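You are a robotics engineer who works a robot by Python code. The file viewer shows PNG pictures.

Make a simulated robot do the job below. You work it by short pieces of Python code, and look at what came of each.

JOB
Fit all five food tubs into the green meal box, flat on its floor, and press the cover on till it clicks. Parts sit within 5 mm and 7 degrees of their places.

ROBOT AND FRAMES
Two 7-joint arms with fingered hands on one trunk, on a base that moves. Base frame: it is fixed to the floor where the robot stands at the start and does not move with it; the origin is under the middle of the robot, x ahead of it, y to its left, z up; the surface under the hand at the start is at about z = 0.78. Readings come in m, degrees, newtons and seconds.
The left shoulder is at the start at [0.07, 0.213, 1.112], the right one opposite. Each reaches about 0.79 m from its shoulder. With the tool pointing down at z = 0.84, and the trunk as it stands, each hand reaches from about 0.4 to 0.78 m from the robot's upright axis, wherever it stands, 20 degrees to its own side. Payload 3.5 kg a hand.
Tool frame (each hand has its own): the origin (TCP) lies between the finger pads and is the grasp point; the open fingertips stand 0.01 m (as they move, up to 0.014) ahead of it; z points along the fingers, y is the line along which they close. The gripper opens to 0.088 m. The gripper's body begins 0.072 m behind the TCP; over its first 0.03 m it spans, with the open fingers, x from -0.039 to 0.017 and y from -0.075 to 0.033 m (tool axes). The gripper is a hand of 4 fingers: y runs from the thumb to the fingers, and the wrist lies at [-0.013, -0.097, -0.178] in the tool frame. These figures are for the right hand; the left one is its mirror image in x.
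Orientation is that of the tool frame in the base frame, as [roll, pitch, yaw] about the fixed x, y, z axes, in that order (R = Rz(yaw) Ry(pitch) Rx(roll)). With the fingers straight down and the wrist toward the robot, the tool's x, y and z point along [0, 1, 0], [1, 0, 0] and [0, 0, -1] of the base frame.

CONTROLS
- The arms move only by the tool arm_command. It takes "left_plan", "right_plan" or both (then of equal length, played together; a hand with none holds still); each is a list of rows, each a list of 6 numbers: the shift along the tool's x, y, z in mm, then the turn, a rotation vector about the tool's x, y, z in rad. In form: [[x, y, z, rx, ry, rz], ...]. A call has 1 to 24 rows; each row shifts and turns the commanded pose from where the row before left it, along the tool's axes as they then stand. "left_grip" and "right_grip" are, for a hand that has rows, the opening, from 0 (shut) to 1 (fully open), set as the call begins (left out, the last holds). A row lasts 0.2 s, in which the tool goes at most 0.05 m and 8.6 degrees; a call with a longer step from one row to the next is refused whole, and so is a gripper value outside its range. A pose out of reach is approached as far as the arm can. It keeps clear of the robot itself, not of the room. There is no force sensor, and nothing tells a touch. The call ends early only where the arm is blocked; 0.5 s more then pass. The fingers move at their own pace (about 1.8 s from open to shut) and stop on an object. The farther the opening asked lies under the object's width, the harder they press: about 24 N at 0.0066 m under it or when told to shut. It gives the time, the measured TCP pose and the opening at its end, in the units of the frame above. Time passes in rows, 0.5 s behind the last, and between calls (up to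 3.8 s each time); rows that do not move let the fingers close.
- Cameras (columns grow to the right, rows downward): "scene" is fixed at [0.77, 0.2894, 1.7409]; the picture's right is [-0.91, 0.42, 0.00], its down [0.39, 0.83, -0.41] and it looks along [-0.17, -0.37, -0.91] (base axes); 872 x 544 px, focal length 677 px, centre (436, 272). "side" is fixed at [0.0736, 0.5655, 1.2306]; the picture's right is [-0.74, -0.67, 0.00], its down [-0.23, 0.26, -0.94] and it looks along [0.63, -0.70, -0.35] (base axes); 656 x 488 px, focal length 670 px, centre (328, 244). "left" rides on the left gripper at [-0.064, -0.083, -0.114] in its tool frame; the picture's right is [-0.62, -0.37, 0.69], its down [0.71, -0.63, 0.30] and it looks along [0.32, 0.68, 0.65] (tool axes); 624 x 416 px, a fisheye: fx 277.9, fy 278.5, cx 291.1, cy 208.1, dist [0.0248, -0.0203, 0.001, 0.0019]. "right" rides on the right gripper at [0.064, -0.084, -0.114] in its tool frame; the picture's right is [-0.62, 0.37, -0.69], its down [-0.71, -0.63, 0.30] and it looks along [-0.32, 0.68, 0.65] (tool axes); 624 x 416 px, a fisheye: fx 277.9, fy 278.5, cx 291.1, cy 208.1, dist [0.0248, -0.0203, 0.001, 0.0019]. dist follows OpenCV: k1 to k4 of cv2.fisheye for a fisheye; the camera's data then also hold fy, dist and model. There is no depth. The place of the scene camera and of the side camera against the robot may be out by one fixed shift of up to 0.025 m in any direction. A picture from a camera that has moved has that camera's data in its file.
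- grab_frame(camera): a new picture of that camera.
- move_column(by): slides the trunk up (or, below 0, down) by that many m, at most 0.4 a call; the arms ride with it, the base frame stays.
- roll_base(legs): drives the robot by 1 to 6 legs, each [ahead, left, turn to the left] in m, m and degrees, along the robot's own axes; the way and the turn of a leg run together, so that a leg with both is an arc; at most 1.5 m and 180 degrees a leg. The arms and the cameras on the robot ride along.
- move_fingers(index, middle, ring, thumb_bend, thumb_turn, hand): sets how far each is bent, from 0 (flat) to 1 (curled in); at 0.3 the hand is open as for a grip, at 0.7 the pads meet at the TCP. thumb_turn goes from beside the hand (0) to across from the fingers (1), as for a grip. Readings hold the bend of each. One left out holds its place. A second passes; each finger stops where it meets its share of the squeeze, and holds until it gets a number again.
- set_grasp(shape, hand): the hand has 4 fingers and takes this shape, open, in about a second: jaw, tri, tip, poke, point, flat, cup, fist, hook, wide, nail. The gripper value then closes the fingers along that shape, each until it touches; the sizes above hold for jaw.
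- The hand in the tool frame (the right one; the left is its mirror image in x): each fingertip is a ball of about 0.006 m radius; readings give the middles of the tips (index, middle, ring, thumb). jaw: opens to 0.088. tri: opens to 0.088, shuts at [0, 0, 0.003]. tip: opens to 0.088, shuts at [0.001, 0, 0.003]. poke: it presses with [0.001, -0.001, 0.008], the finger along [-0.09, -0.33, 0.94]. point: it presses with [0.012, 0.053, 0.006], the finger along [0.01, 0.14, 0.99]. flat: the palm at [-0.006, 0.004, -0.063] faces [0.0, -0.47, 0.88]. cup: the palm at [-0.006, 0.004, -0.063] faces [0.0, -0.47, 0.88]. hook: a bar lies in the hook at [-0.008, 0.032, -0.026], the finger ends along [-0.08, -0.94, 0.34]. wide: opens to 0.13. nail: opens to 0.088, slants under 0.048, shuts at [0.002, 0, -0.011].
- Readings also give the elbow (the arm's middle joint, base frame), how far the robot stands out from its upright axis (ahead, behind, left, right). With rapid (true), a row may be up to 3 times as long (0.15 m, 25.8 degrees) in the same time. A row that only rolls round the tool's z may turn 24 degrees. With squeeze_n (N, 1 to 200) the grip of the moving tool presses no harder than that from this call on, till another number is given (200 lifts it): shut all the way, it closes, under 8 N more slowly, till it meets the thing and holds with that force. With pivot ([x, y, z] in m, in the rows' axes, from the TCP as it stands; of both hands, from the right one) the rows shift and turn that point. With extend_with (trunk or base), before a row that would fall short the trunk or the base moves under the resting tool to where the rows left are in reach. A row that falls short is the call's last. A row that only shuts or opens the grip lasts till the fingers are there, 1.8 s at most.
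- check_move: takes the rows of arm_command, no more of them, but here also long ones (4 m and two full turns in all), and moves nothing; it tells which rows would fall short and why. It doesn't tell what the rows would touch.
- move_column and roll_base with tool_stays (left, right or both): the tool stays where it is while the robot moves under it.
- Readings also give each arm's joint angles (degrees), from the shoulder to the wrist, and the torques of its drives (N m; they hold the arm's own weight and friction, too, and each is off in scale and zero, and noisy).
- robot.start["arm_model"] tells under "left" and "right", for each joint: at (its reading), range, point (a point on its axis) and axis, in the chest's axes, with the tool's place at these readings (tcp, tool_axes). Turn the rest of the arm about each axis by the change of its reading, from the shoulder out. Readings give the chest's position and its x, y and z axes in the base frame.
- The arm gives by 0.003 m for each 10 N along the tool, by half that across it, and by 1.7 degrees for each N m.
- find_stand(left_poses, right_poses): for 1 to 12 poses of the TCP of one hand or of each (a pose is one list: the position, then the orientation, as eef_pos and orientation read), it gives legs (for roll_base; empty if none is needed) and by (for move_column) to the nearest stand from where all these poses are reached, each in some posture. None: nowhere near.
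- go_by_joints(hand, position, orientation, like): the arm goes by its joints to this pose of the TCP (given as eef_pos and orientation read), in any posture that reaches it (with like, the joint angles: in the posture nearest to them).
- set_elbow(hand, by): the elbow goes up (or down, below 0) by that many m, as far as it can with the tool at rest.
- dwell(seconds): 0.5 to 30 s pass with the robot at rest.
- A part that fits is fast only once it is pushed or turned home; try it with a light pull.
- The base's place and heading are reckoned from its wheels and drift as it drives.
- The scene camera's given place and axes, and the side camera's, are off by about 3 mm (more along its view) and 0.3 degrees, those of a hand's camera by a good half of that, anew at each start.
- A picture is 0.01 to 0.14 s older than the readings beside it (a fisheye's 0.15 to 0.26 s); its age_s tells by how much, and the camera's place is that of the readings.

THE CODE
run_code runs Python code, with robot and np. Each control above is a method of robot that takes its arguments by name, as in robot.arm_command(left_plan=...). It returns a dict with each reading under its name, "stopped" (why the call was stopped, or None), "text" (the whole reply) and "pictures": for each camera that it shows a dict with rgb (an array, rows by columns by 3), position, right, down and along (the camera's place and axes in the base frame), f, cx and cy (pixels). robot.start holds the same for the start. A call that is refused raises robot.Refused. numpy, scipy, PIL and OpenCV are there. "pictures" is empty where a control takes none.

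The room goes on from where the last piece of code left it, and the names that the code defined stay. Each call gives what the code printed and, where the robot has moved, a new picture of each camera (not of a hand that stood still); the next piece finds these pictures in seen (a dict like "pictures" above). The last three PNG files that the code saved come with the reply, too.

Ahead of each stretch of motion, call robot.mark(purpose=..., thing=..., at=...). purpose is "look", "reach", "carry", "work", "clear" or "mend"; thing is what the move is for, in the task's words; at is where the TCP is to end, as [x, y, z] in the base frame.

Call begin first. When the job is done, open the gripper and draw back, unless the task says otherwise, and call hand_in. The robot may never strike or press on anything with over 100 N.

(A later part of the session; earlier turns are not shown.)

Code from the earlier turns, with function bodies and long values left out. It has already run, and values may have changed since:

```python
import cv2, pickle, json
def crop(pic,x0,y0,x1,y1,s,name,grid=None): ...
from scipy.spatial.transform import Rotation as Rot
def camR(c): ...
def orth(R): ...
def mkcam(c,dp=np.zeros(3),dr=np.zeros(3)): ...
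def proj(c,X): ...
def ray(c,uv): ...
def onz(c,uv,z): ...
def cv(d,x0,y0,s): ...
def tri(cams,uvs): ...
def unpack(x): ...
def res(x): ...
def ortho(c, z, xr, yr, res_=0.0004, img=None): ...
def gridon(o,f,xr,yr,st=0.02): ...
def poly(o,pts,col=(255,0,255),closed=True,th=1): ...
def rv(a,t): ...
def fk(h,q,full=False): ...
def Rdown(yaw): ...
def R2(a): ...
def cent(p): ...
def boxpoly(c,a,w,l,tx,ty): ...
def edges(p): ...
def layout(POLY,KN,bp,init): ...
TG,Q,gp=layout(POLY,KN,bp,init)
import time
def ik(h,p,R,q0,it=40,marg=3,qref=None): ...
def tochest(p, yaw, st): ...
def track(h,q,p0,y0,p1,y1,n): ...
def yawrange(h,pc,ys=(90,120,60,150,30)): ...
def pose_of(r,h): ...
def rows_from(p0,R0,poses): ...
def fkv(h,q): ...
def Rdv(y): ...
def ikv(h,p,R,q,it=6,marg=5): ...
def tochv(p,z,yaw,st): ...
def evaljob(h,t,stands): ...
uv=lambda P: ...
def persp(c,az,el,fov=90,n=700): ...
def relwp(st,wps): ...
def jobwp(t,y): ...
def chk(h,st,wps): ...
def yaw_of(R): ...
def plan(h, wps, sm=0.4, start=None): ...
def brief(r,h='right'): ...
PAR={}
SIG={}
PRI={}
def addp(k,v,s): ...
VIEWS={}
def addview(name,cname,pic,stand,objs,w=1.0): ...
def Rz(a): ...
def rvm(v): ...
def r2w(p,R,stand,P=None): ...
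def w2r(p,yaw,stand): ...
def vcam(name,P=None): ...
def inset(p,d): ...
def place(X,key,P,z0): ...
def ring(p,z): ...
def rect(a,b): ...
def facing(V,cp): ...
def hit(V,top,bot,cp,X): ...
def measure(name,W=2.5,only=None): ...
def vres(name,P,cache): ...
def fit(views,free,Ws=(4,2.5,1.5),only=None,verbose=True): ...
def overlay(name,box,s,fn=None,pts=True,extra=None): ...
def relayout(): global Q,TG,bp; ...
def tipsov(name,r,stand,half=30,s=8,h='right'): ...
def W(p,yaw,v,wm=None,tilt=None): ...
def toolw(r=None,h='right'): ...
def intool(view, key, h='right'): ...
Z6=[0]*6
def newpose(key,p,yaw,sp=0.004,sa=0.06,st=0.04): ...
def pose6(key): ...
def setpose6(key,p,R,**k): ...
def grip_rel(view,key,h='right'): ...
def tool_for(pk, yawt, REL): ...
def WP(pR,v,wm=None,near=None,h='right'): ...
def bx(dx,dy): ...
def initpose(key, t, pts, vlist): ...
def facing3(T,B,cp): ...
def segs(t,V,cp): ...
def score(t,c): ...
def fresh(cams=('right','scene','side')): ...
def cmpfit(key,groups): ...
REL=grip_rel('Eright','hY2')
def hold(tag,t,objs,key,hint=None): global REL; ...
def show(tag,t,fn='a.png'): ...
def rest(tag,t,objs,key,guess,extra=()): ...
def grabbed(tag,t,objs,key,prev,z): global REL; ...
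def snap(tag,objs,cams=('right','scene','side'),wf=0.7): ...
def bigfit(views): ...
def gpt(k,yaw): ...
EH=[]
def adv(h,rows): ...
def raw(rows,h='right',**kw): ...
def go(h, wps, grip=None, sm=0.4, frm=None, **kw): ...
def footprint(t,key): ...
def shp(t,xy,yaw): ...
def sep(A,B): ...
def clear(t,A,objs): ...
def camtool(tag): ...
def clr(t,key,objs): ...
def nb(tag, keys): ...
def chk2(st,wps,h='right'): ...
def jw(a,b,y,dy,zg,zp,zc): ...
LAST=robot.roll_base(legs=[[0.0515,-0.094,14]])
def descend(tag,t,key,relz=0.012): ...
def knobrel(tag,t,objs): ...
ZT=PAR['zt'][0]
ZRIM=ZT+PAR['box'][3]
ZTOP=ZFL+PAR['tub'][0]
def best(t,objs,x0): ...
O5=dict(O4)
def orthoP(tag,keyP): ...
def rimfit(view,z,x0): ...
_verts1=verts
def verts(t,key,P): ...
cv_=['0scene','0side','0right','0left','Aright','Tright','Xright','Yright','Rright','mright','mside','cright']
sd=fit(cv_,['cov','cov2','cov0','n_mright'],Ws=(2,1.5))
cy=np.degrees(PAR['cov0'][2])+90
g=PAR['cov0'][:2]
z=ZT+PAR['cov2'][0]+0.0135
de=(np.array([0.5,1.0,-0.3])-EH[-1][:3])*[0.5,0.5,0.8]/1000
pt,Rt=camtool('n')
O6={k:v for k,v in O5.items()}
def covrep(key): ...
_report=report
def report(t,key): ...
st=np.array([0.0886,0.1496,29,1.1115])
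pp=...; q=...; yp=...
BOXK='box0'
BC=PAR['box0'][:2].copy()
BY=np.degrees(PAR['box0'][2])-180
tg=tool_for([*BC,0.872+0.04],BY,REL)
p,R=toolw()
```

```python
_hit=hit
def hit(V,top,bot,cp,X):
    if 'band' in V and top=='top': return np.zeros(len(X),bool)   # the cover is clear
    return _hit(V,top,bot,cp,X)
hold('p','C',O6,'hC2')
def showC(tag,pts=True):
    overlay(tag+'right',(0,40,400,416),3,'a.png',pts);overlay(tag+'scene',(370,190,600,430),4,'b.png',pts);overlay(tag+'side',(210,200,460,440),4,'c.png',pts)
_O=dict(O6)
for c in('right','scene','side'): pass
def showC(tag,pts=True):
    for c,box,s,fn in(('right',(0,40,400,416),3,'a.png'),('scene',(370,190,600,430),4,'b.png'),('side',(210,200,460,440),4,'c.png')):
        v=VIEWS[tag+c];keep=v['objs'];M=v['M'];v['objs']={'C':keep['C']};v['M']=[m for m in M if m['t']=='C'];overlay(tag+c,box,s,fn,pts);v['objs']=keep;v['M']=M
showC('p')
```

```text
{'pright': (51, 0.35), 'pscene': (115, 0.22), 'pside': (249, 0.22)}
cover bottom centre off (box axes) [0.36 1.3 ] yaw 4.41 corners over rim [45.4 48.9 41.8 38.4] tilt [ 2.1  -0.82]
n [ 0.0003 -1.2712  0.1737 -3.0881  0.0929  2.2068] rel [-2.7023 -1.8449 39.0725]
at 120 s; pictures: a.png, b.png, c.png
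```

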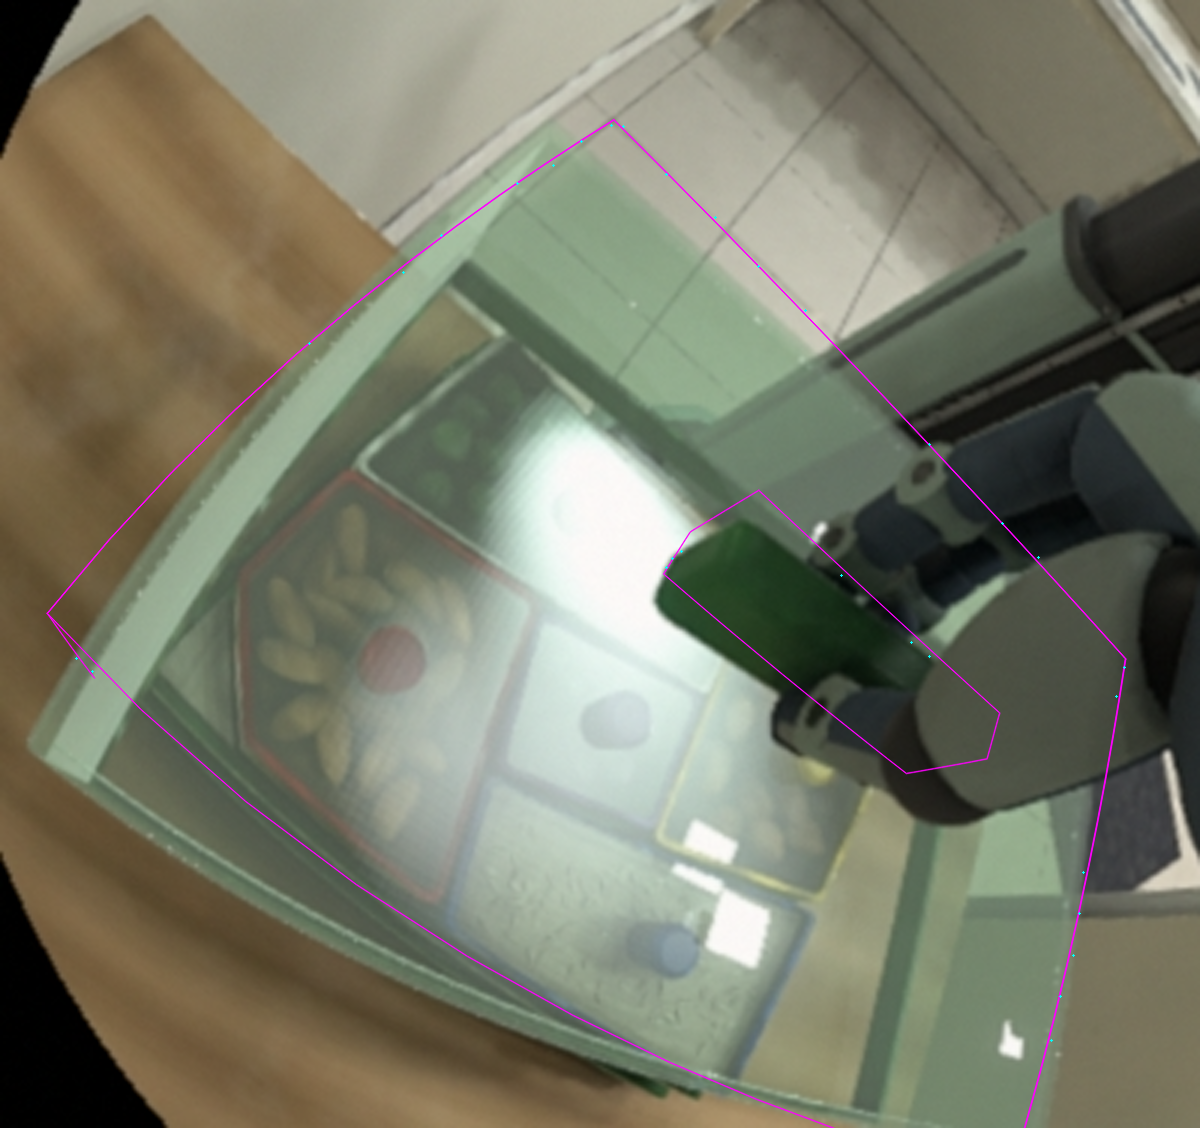

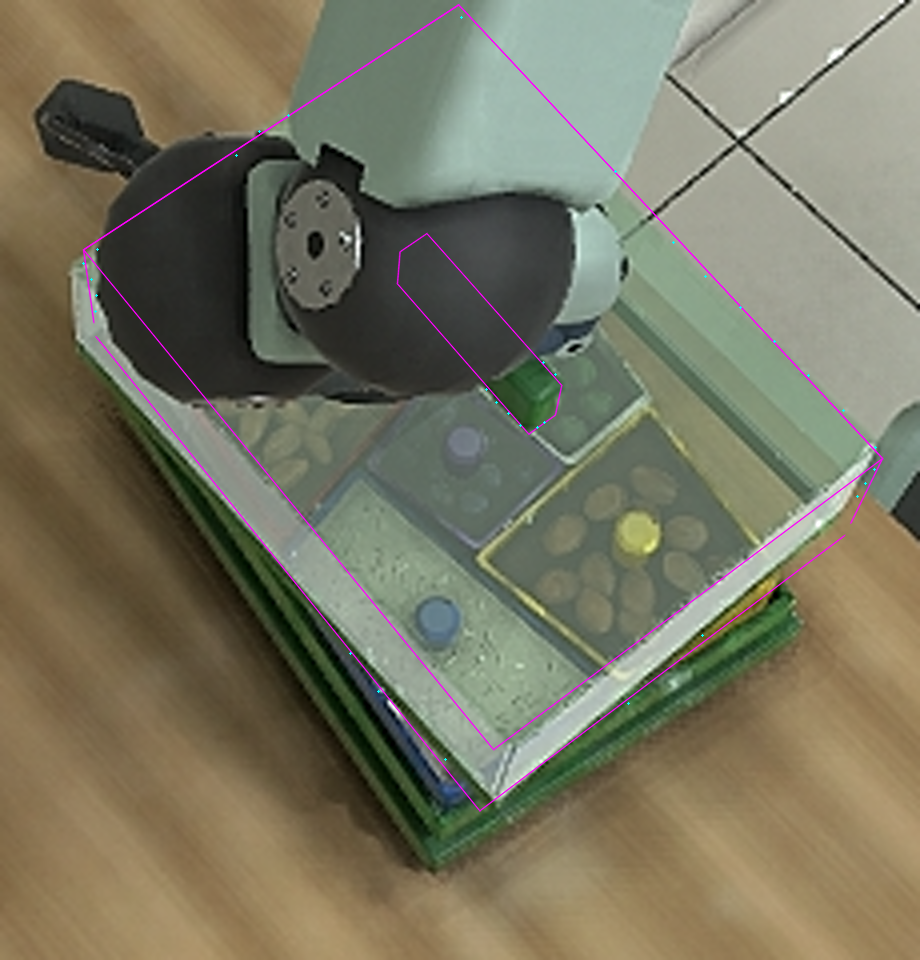

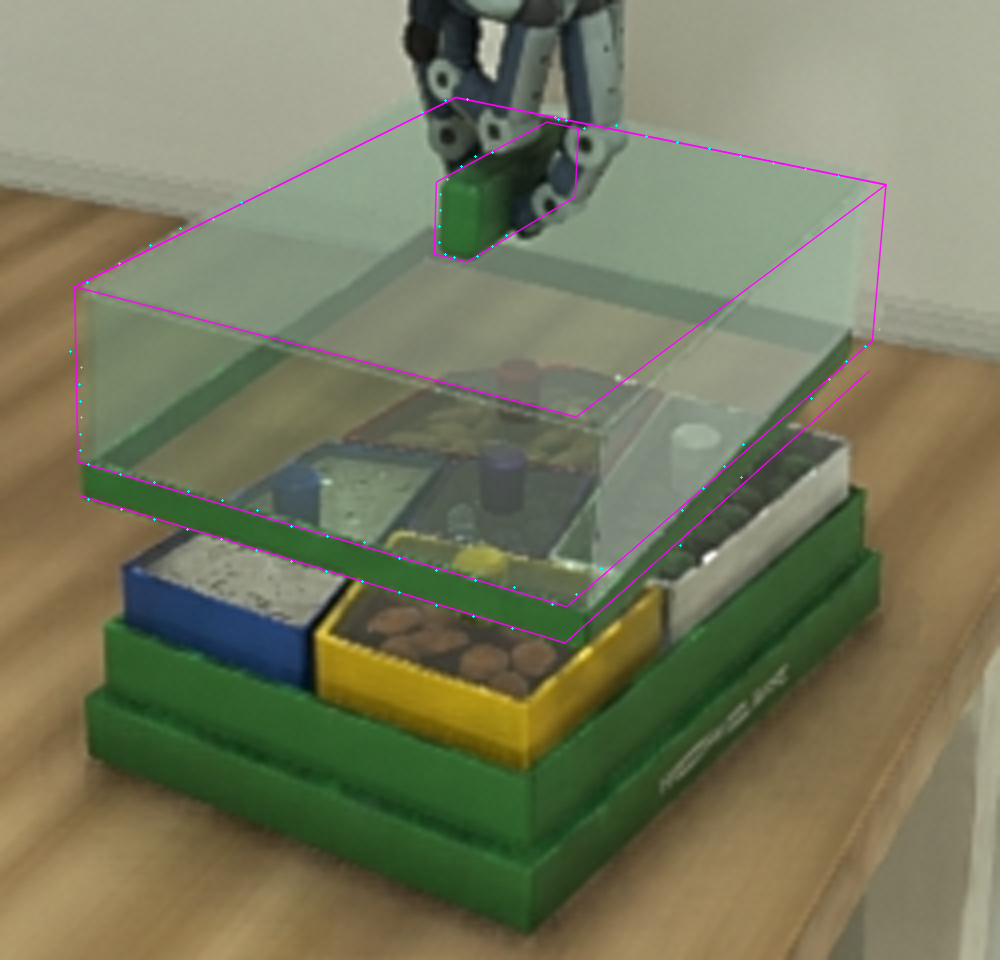

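```python
def U(p,x0,y0,s): return (x0+(p[0]+.5)/s-.5,y0+(p[1]+.5)/s-.5)
initpose('hC2','C',{'pside':[(a,i,U(p,210,200,4)) for a,i,p in(('top',0,(604,418)),('top',1,(85,285)),('top',3,(866,178)),('bot',0,(586,648)),('bot',1,(82,499)))],
 'pscene':[(a,i,U(p,370,190,4)) for a,i,p in(('top',0,(874,442)),('top',2,(70,262)))],
 'pright':[(a,i,U(p,0,40,3)) for a,i,p in(('top',3,(553,121)),('top',2,(27,742)))]},0)
PAR['n_pright'][:]=0
fit(['pright','pscene','pside'],['hC2','n_pright'],Ws=(3,2,1.5),only='C');covrep('hC2');print(PAR['n_pright']*1000);REL=grip_rel('pright','hC2');print(REL[0]*1000)
showC('p')
```

```text
[ 2.1  2.1 -1.9  0.7 -4.4 -1.7  1.  -0.6 -2.3 -1.   1.2 -2.1 -1.7  5.2  1.3  1.2 -0.7 -2.7  0.   0.   0.3  0.   0.  -0.2]
{'pright': (52, 0.47), 'pscene': (42, 0.33), 'pside': (80, 0.36)}
cover bottom centre off (box axes) [5.75 2.3 ] yaw 9.61 corners over rim [41.6 51.5 46.6 36.7] tilt [ 2.32 -3.01]
[-1.1647 -0.9287 -0.1492 -0.5859  1.2291  0.9761]
[-2.7328 -6.8513 38.5884]
at 120 s; pictures: a.png, b.png, c.png
```

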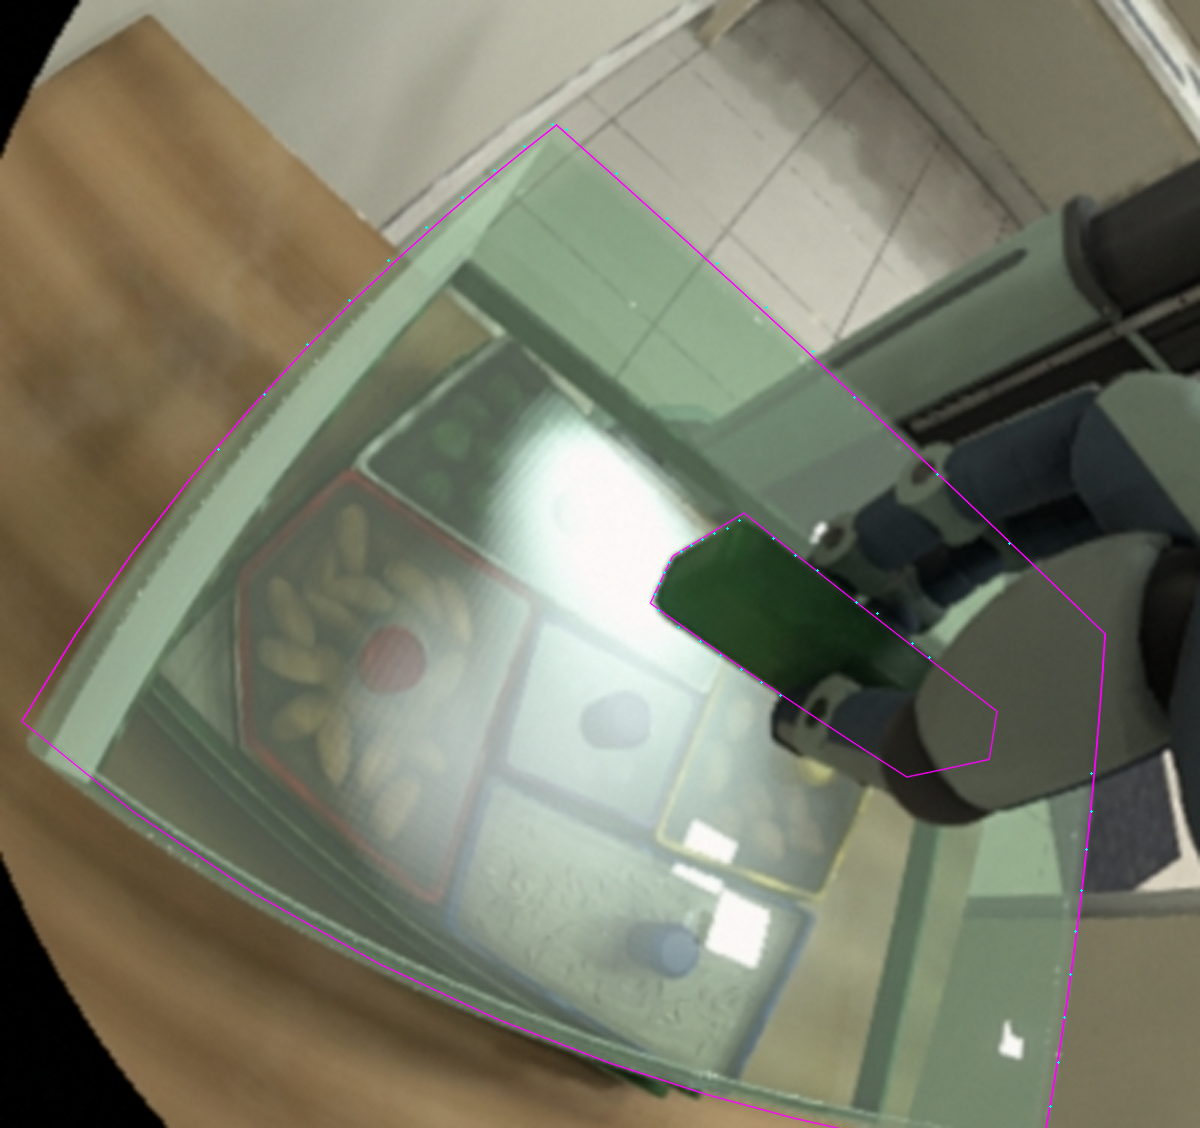

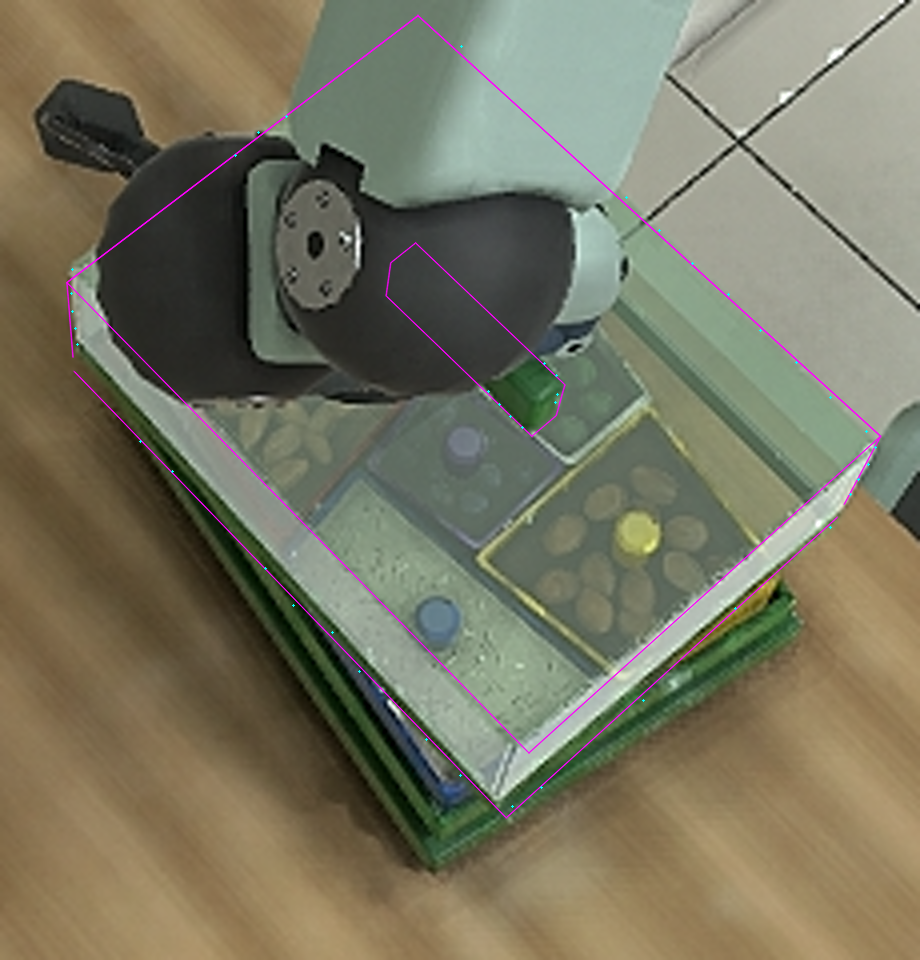

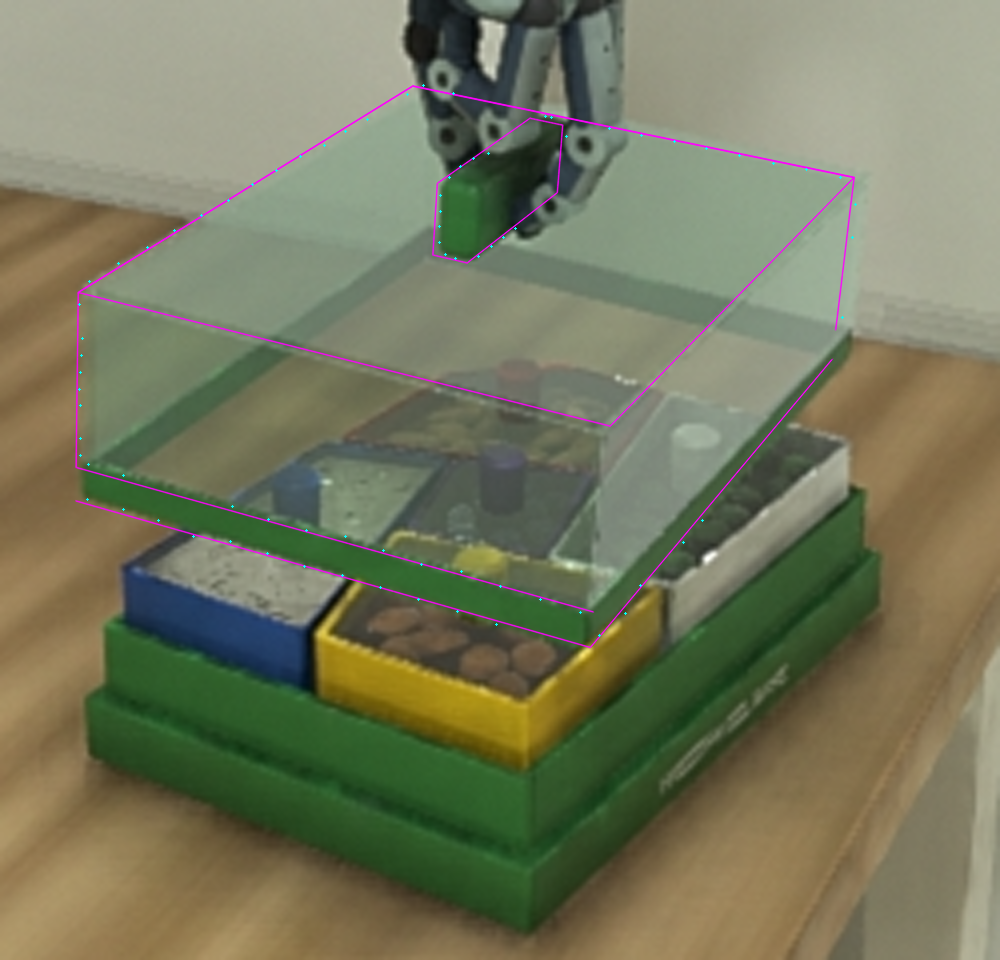

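```python
def sepfit(key,groups,t='C',Ws=(6,4,2.5,1.5)):
    keep=PAR[key].copy()
    for g in groups:
        fit(g,[key],Ws=Ws,verbose=False,only=t);print(g,end=' ');covrep(key);PAR[key]=keep.copy()
sepfit('hC2',[['pright'],['pside'],['pscene','pside']])
LAST=robot.dwell(seconds=1.0);brief(LAST)
addp('hC3',PAR['hC2'],SIG['hC2']);vs=snap('q',{**O6,'C':'hC3'})
sepfit('hC3',[['qright'],['qside'],['qscene','qside']])
fit(vs,['hC3','n_qright'],Ws=(6,4,2.5,1.5),only='C');covrep('hC3');print(PAR['n_qright']*1000);REL=grip_rel('qright','hC3');print(REL[0]*1000);showC('q')
```

```text
['pright'] cover bottom centre off (box axes) [4.89 1.59] yaw 11.16 corners over rim [43.  50.3 46.7 39.4] tilt [ 1.75 -2.15]
['pside'] cover bottom centre off (box axes) [3.75 2.41] yaw 8.59 corners over rim [42.2 52.3 45.7 35.6] tilt [ 2.71 -3.  ]
['pscene', 'pside'] cover bottom centre off (box axes) [4.79 1.09] yaw 8.39 corners over rim [41.3 51.3 44.8 34.8] tilt [ 2.65 -2.98]
t 121.1 stopped None pos [0.5491, 0.0043, 0.949] [-179.8, 0.4, -82.2] w 0.0076 
 tips [[0.0088, 0.0082, 0.004], [-0.0093, 0.0094, 0.002], [-0.021, -0.0042, -0.055], [-0.0013, -0.0119, 0.0019]] 
 q [146.8, 32.7, 8.8, 103.8, 66.0, -68.4, 142.8] tau [11.41, -5.21, 2.71, -2.51, 0.52, -0.45, 0.02] elbow [0.4706, -0.0625, 1.3057] chest [0.0901, 0.1517, 1.1106]
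['qright'] cover bottom centre off (box axes) [ 4.41 -0.51] yaw 6.95 corners over rim [45.  48.4 46.6 43.3] tilt [ 0.76 -1.06]
['qside'] cover bottom centre off (box axes) [3.84 2.13] yaw 2.33 corners over rim [44.7 54.2 43.8 34.3] tilt [ 3.32 -2.89]
['qscene', 'qside'] cover bottom centre off (box axes) [5.4  2.14] yaw 2.98 corners over rim [44.2 54.4 42.7 32.5] tilt [ 3.74 -3.04]
{'qright': (50, 0.35), 'qscene': (32, 0.31), 'qside': (99, 0.3)}
cover bottom centre off (box axes) [3.53 3.11] yaw 4.05 corners over rim [46.4 52.2 40.  34.2] tilt [ 3.6  -1.38]
[-0.3893 -0.736  -0.0993 -0.7734  0.7368  0.0523]
[-2.4983 -4.6257 39.3715]
at 121 s; pictures: scene, side, a.png, b.png, c.png
```

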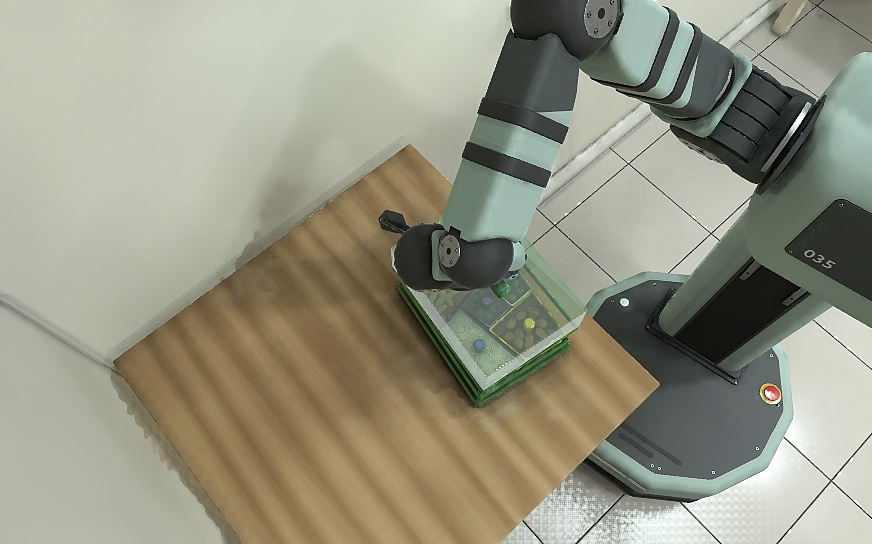

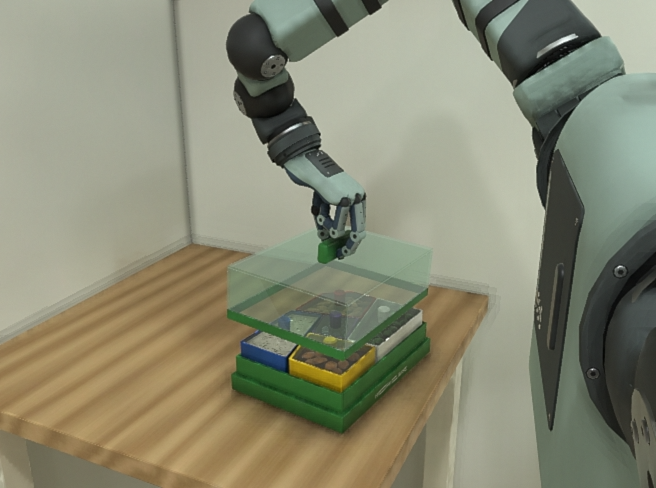

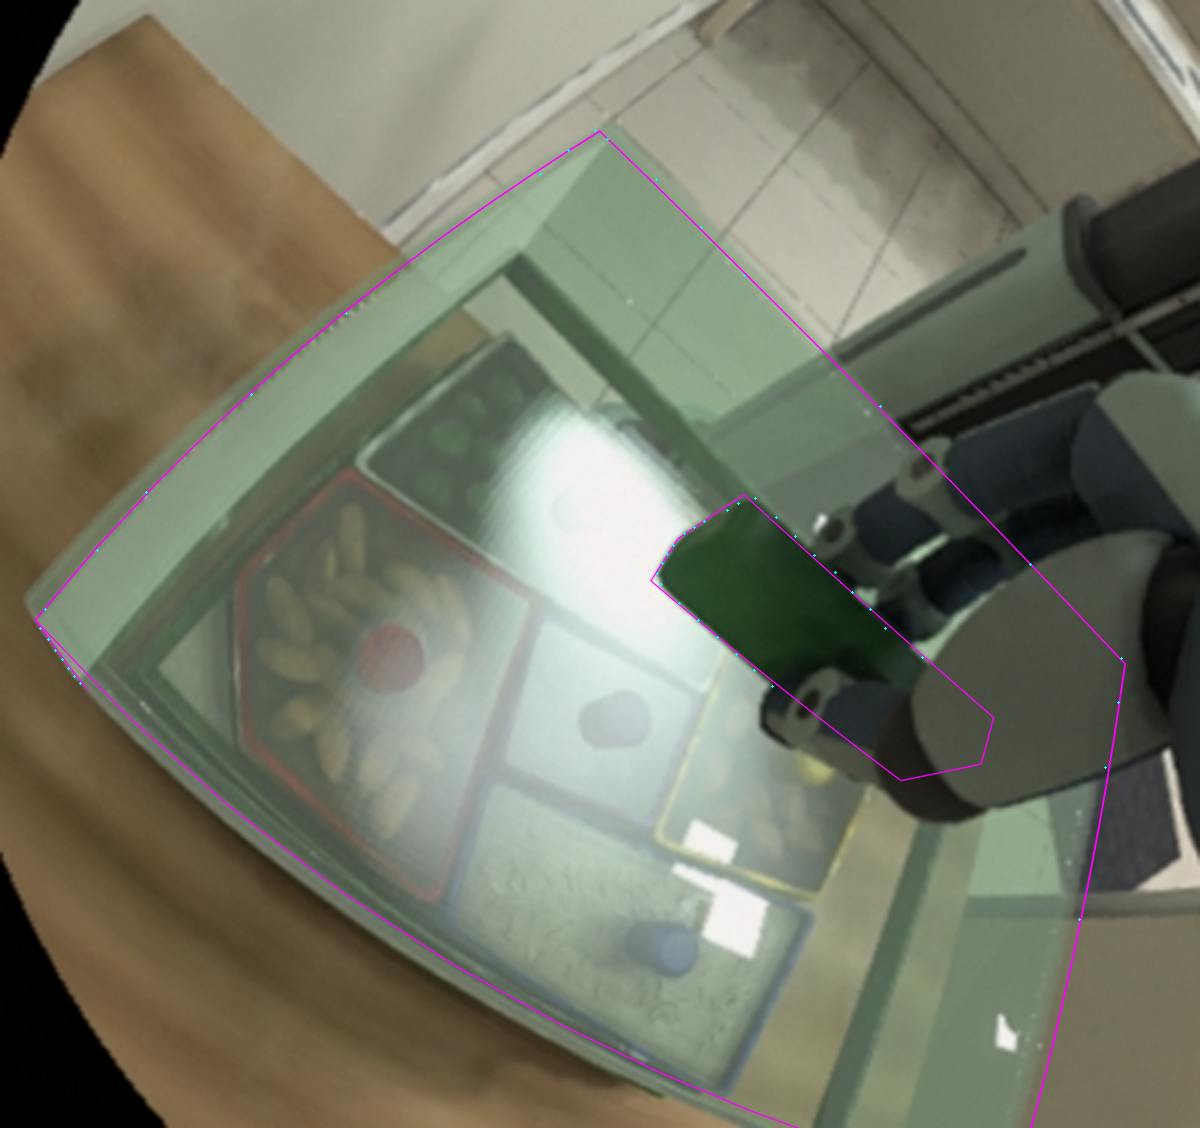

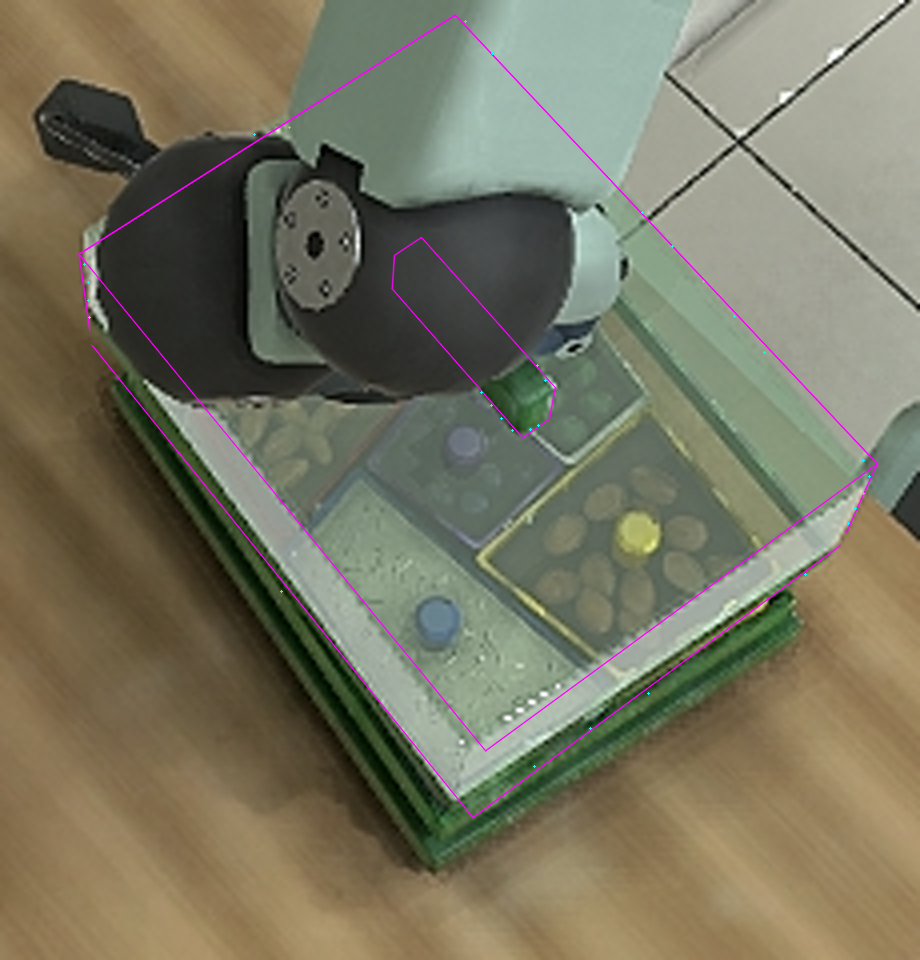

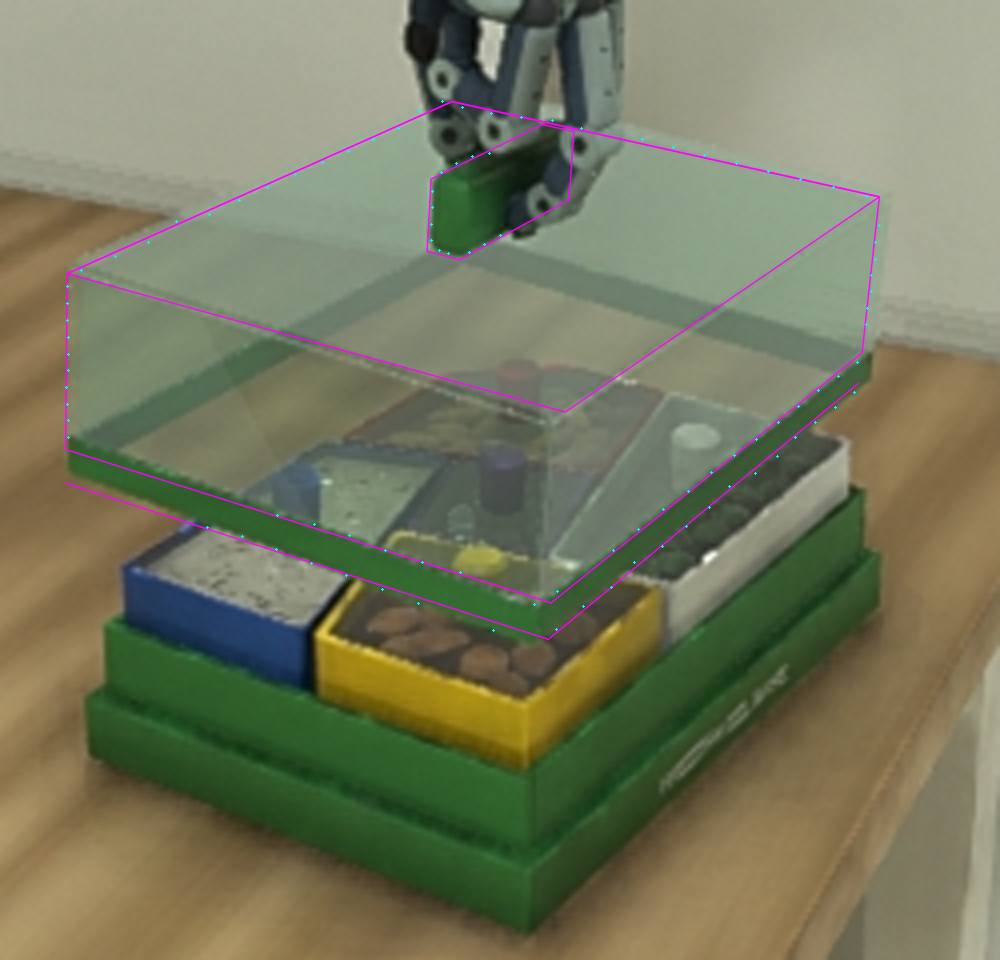

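```python
from scipy.optimize import minimize
addp('cov3',[0.003],[0.001])
_verts2=verts;_segs1=segs
def verts(t,key,P):
    V=_verts2(t,key,P)
    if t=='C':
        a,b=P['cov'][:2];w=P['cov3'][0];V['boti']=place(ring(rect(a-w,b-w),0),key,P,P['zt'][0])
    return V
def segs(t,V,cp):
    if t!='C': return _segs1(t,V,cp)
    out=[s for s in _segs1(t,V,cp) if s[0] in('kt','kb')];f=facing3(V['top'],V['bot'],cp)
    for i in range(4):
        j=(i+1)%4
        if f[i]>0.08: out+=[('bot',i,'bot',j,'g')]
        if f[i]>0.2: out+=[('band',i,'band',j,'g')]
        if f[i]<-0.05: out.append(('top',i,'top',j,'g'))
        if f[i]<-0.25: out+=[('band',i,'band',j,'g'),('boti',i,'boti',j,'g')]
        if f[i]*f[j]<0: out.append(('top',j,'bot',j,'g'))
    return out
def grads(view,sg):
    v=VIEWS[view]
    if ('g',sg) not in v:
        b=cv2.GaussianBlur(v['img'],(0,0),sg);v[('g',sg)]=np.concatenate([cv2.Sobel(b,cv2.CV_32F,1,0,scale=1/8),cv2.Sobel(b,cv2.CV_32F,0,1,scale=1/8)],2)
    return v[('g',sg)]
def covsearch(key,views,span=(10,4),verbose=True):
    cams=[vcam(v) for v in views];P=dict(PAR);P['_']=np.array([0,0,0,0,0,0.]);V0=verts('C','_',P);Vw=verts('C',key,PAR);SP=[]
    for c in cams:
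        A=[];D=[]
        for a,i,b,j,k in segs('C',Vw,c['p']):
            L=np.linalg.norm(V0[b][j]-V0[a][i]);s=np.linspace(0.06,0.94,max(2,int(L/0.006)))[:,None];A.append(V0[a][i]*(1-s)+V0[b][j]*s);D.append(np.tile((V0[b][j]-V0[a][i])/L,(len(s),1)))
        SP.append((np.vstack(A),np.vstack(D)))
    p0,R0=pose6(key);hp=np.array([0,0,0.078]);h0=p0+R0@(hp-[0,0,0.04])
    def pose(x): R=rvm(np.radians([x[4],x[5],0]))@Rz(np.radians(x[3]))@R0;return h0+x[:3]/1000-R@hp,R
    def sc(x,sg):
        o,R=pose(x);tot=0
        for v,c,(A,D) in zip(views,cams,SP):
            X=A@R.T+o;u=proj(c,X);d=proj(c,X+0.001*D@R.T)-u;d/=np.linalg.norm(d,axis=1)[:,None]
            g=cv2.remap(grads(v,sg)[...,:3].copy() if 0 else GX[v,sg],u[None,:,0].astype(np.float32),u[None,:,1].astype(np.float32),cv2.INTER_LINEAR)[0]*-d[:,1:2]+cv2.remap(GY[v,sg],u[None,:,0].astype(np.float32),u[None,:,1].astype(np.float32),cv2.INTER_LINEAR)[0]*d[:,0:1]
            tot+=np.sqrt(np.linalg.norm(g,axis=1)+1).sum()
        return -tot
    GX={(v,sg):np.ascontiguousarray(grads(v,sg)[...,:3]) for v in views for sg in(0.7,1.5)};GY={(v,sg):np.ascontiguousarray(grads(v,sg)[...,3:]) for v in views for sg in(0.7,1.5)}
    G=[np.array([0,0,0,y,a,b],float) for y in np.arange(-span[0],span[0]+.1,1.5) for a in np.arange(-span[1],span[1]+.1,1.5) for b in np.arange(-span[1],span[1]+.1,1.5)]+[np.zeros(6)]
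    G.sort(key=lambda x:sc(x,1.5));out=[]
    for x in G[:8]+[np.zeros(6)]:
        for sg,st in((1.5,1.2),(0.7,0.5)):
            s=minimize(sc,x,args=(sg,),method='Nelder-Mead',options=dict(initial_simplex=x+np.vstack([np.zeros(6),st*np.eye(6)]),xatol=0.03,fatol=0.05,maxfev=350));x=s.x
        out.append((s.fun,x))
    out.sort(key=lambda a:a[0]);o,R=pose(out[0][1]);setpose6(key,o+R@[0,0,0.04],R,st=0.1)
    if verbose: print(views,np.round([a[0] for a in out]),end=' ');covrep(key)
t0=time.time()
for tag,key in(('p','hC2'),('q','hC3')):
    covsearch(key,[tag+'right'],(6,3));covsearch(key,[tag+'scene',tag+'side'],(6,3))
print(time.time()-t0)
fit(['qscene','qside'],['hC3'],Ws=(1.5,1.2),only='C');covrep('hC3');showC('q')
```

```text
['pright'] [-847. -847. -847. -847. -847. -847. -847. -847. -847.] cover bottom centre off (box axes) [5.  1.1] yaw 11.5 corners over rim [41.9 49.4 47.4 39.9] tilt [ 1.39 -2.37]
['pscene', 'pside'] [-2785. -2785. -2785. -2785. -2785. -2784. -2784. -2784. -2784.] cover bottom centre off (box axes) [ 4.05 -1.42] yaw 7.39 corners over rim [40.7 49.4 47.3 38.5] tilt [ 1.37 -2.89]
['qright'] [-1015. -1015. -1015. -1015. -1014.  -989.  -989.  -989.  -904.] cover bottom centre off (box axes) [ 7.79 -0.9 ] yaw 2.01 corners over rim [42.3 50.7 49.1 40.6] tilt [ 0.96 -2.93]
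['qscene', 'qside'] [-2723. -2723. -2723. -2723. -2723. -2722. -2722. -2722. -2722.] cover bottom centre off (box axes) [ 3.87 -1.11] yaw 1.47 corners over rim [43.4 51.5 44.4 36.3] tilt [ 2.35 -2.57]
13.349875211715698
{'qscene': (112, 0.19), 'qside': (164, 0.09)}
cover bottom centre off (box axes) [ 4.08 -0.21] yaw 1.72 corners over rim [43.7 51.9 44.6 36.4] tilt [ 2.39 -2.58]
at 121 s; pictures: a.png, b.png, c.png
```

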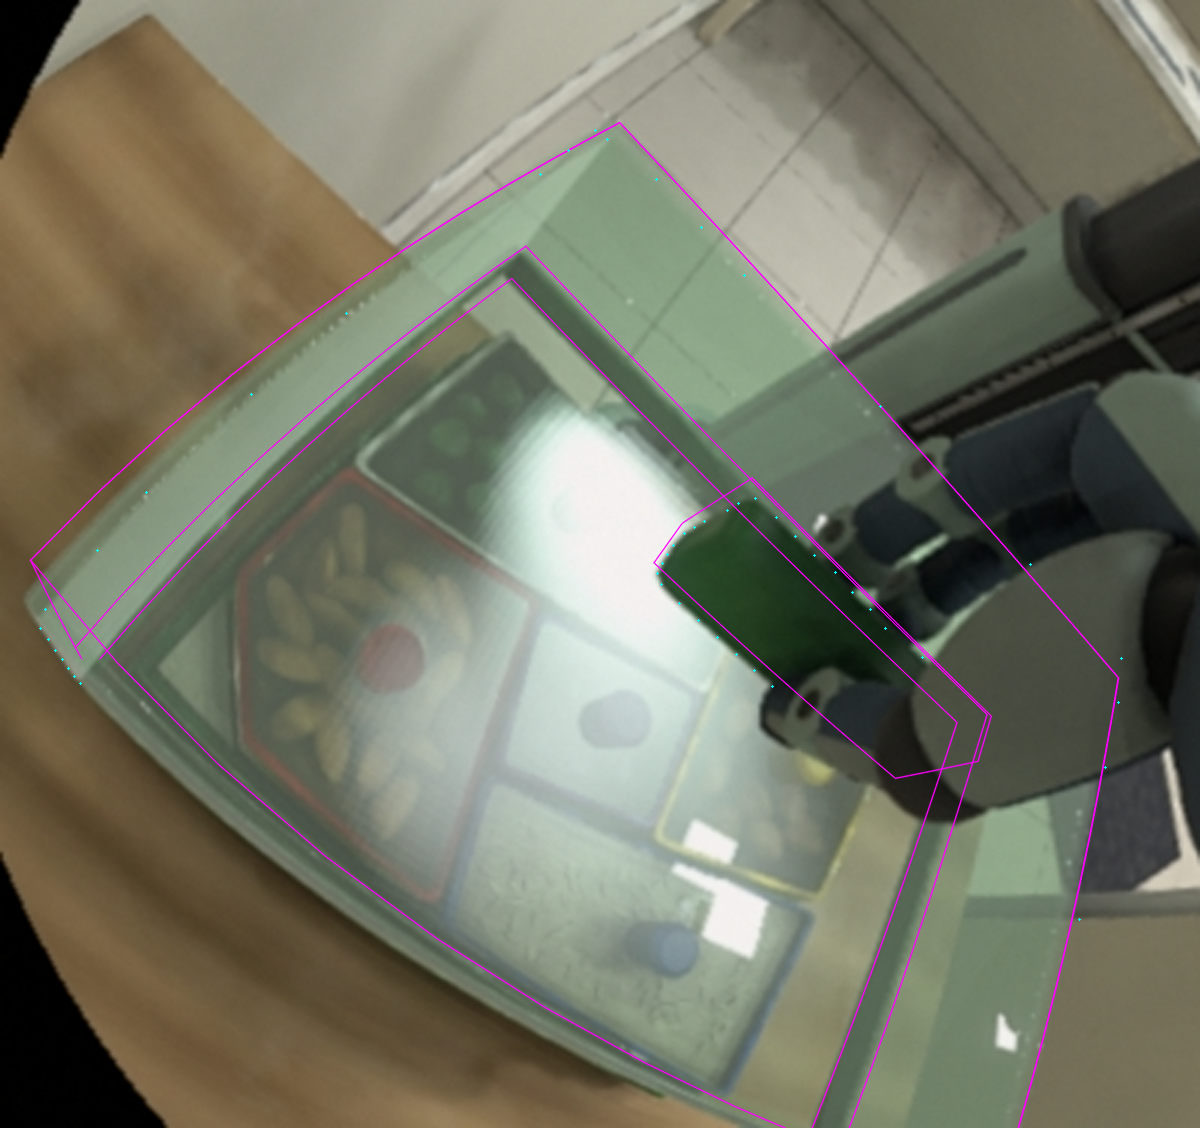

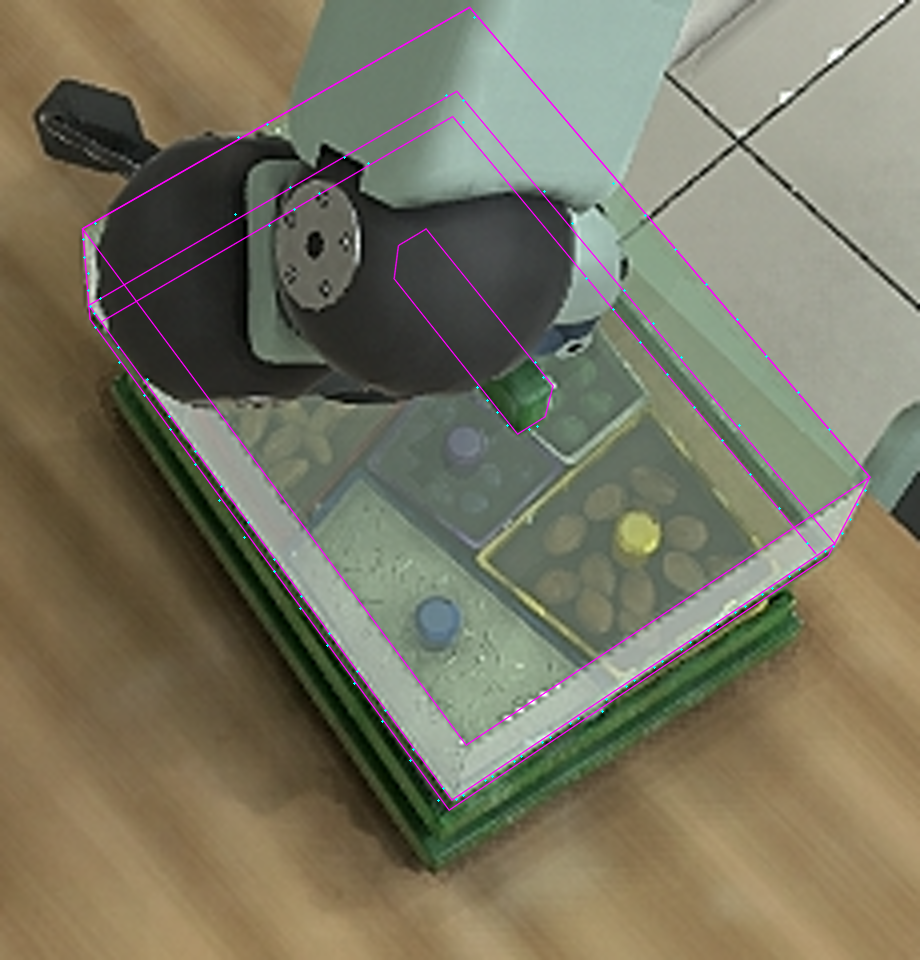

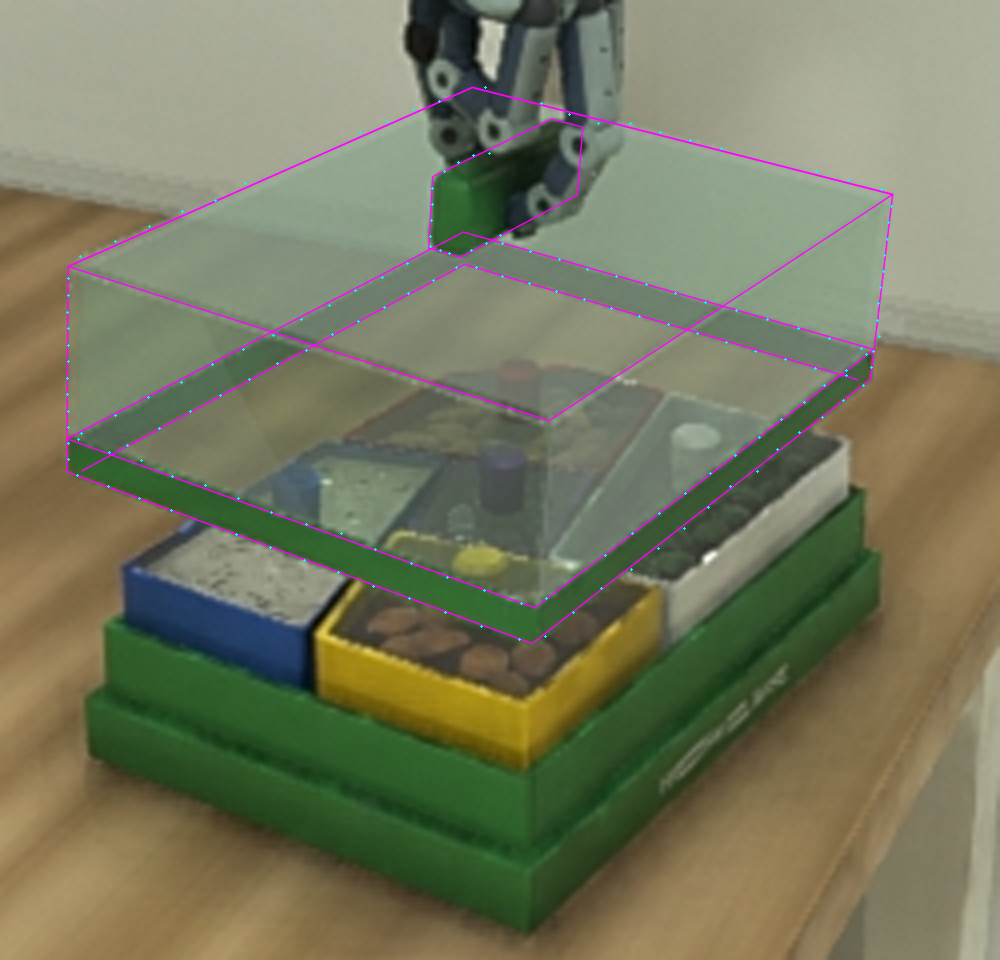

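```python
def covrel(key):
    pt,Rt=toolw();p,R=pose6(key);return Rt.T@(p-pt),Rt.T@R
def covmeas(tag,key,span=(6,3),right=True):
    global REL
    p,R=toolw();setpose6(key,p+R@REL[0],R@REL[1],st=0.1);snap(tag,{**O6,'C':key})
    covsearch(key,[tag+'scene',tag+'side'],span);fit([tag+'scene',tag+'side'],[key],Ws=(1.5,1.2),only='C');covrep(key);REL=covrel(key);print('rel',(REL[0]*1000).round(1),np.degrees(Rot.from_matrix(REL[1]@REL0[1].T).as_rotvec()).round(2))
    if right:
        keep=PAR[key].copy();covsearch(key,[tag+'right'],(3,1.5));PAR[key]=keep;PRI[key]=keep.copy();VIEWS[tag+'right']['M']=[]
REL0=grip_rel('oright','hC1');REL=covrel('hC3')
tg=tool_for([*BC,ZTOP+0.008+0.04],BY+0.8,REL)
r=go('right',[WP(tg,0.02,6)],sm=0.5)
covmeas('r','hC4');showC('r')
```

```text
t 123.0 stopped None pos [0.5506, 0.0076, 0.9304] [177.3, -2.0, -83.1] w 0.0081 
 tips [[0.0081, 0.0088, 0.004], [-0.0093, 0.0094, 0.002], [-0.021, -0.0042, -0.055], [0.0017, -0.0121, 0.002]] 
 q [140.8, 31.2, 9.4, 100.8, 65.5, -69.4, 143.8] tau [11.49, -4.97, 2.45, -2.68, 0.55, -0.5, 0.0] elbow [0.4848, -0.0447, 1.2895] chest [0.0902, 0.1519, 1.1106]
 meas-cmd [ 1.  -0.2 -3.1  0.2  0.   0.2]
['rscene', 'rside'] [-2574. -2574. -2574. -2574. -2574. -2574. -2573. -2573. -2573.] cover bottom centre off (box axes) [ 1.04 -2.25] yaw -3.87 corners over rim [25.1 25.7 25.2 24.6] tilt [ 0.14 -0.18]
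{'rscene': (75, 0.25), 'rside': (162, 0.1)}
cover bottom centre off (box axes) [ 1.12 -1.61] yaw -3.93 corners over rim [25.4 25.6 25.4 25.1] tilt [ 0.07 -0.07]
rel [ 2.1 -2.9 38.5] [ 2.91 -1.99  3.17]
['rright'] [-1337. -1337. -1337. -1337. -1337. -1337. -1337. -1337. -1337.] cover bottom centre off (box axes) [1.51 0.52] yaw -3.91 corners over rim [25.3 24.5 23.5 24.3] tilt [0.24 0.32]
at 123 s; pictures: scene, right, side, a.png, b.png, c.png
```

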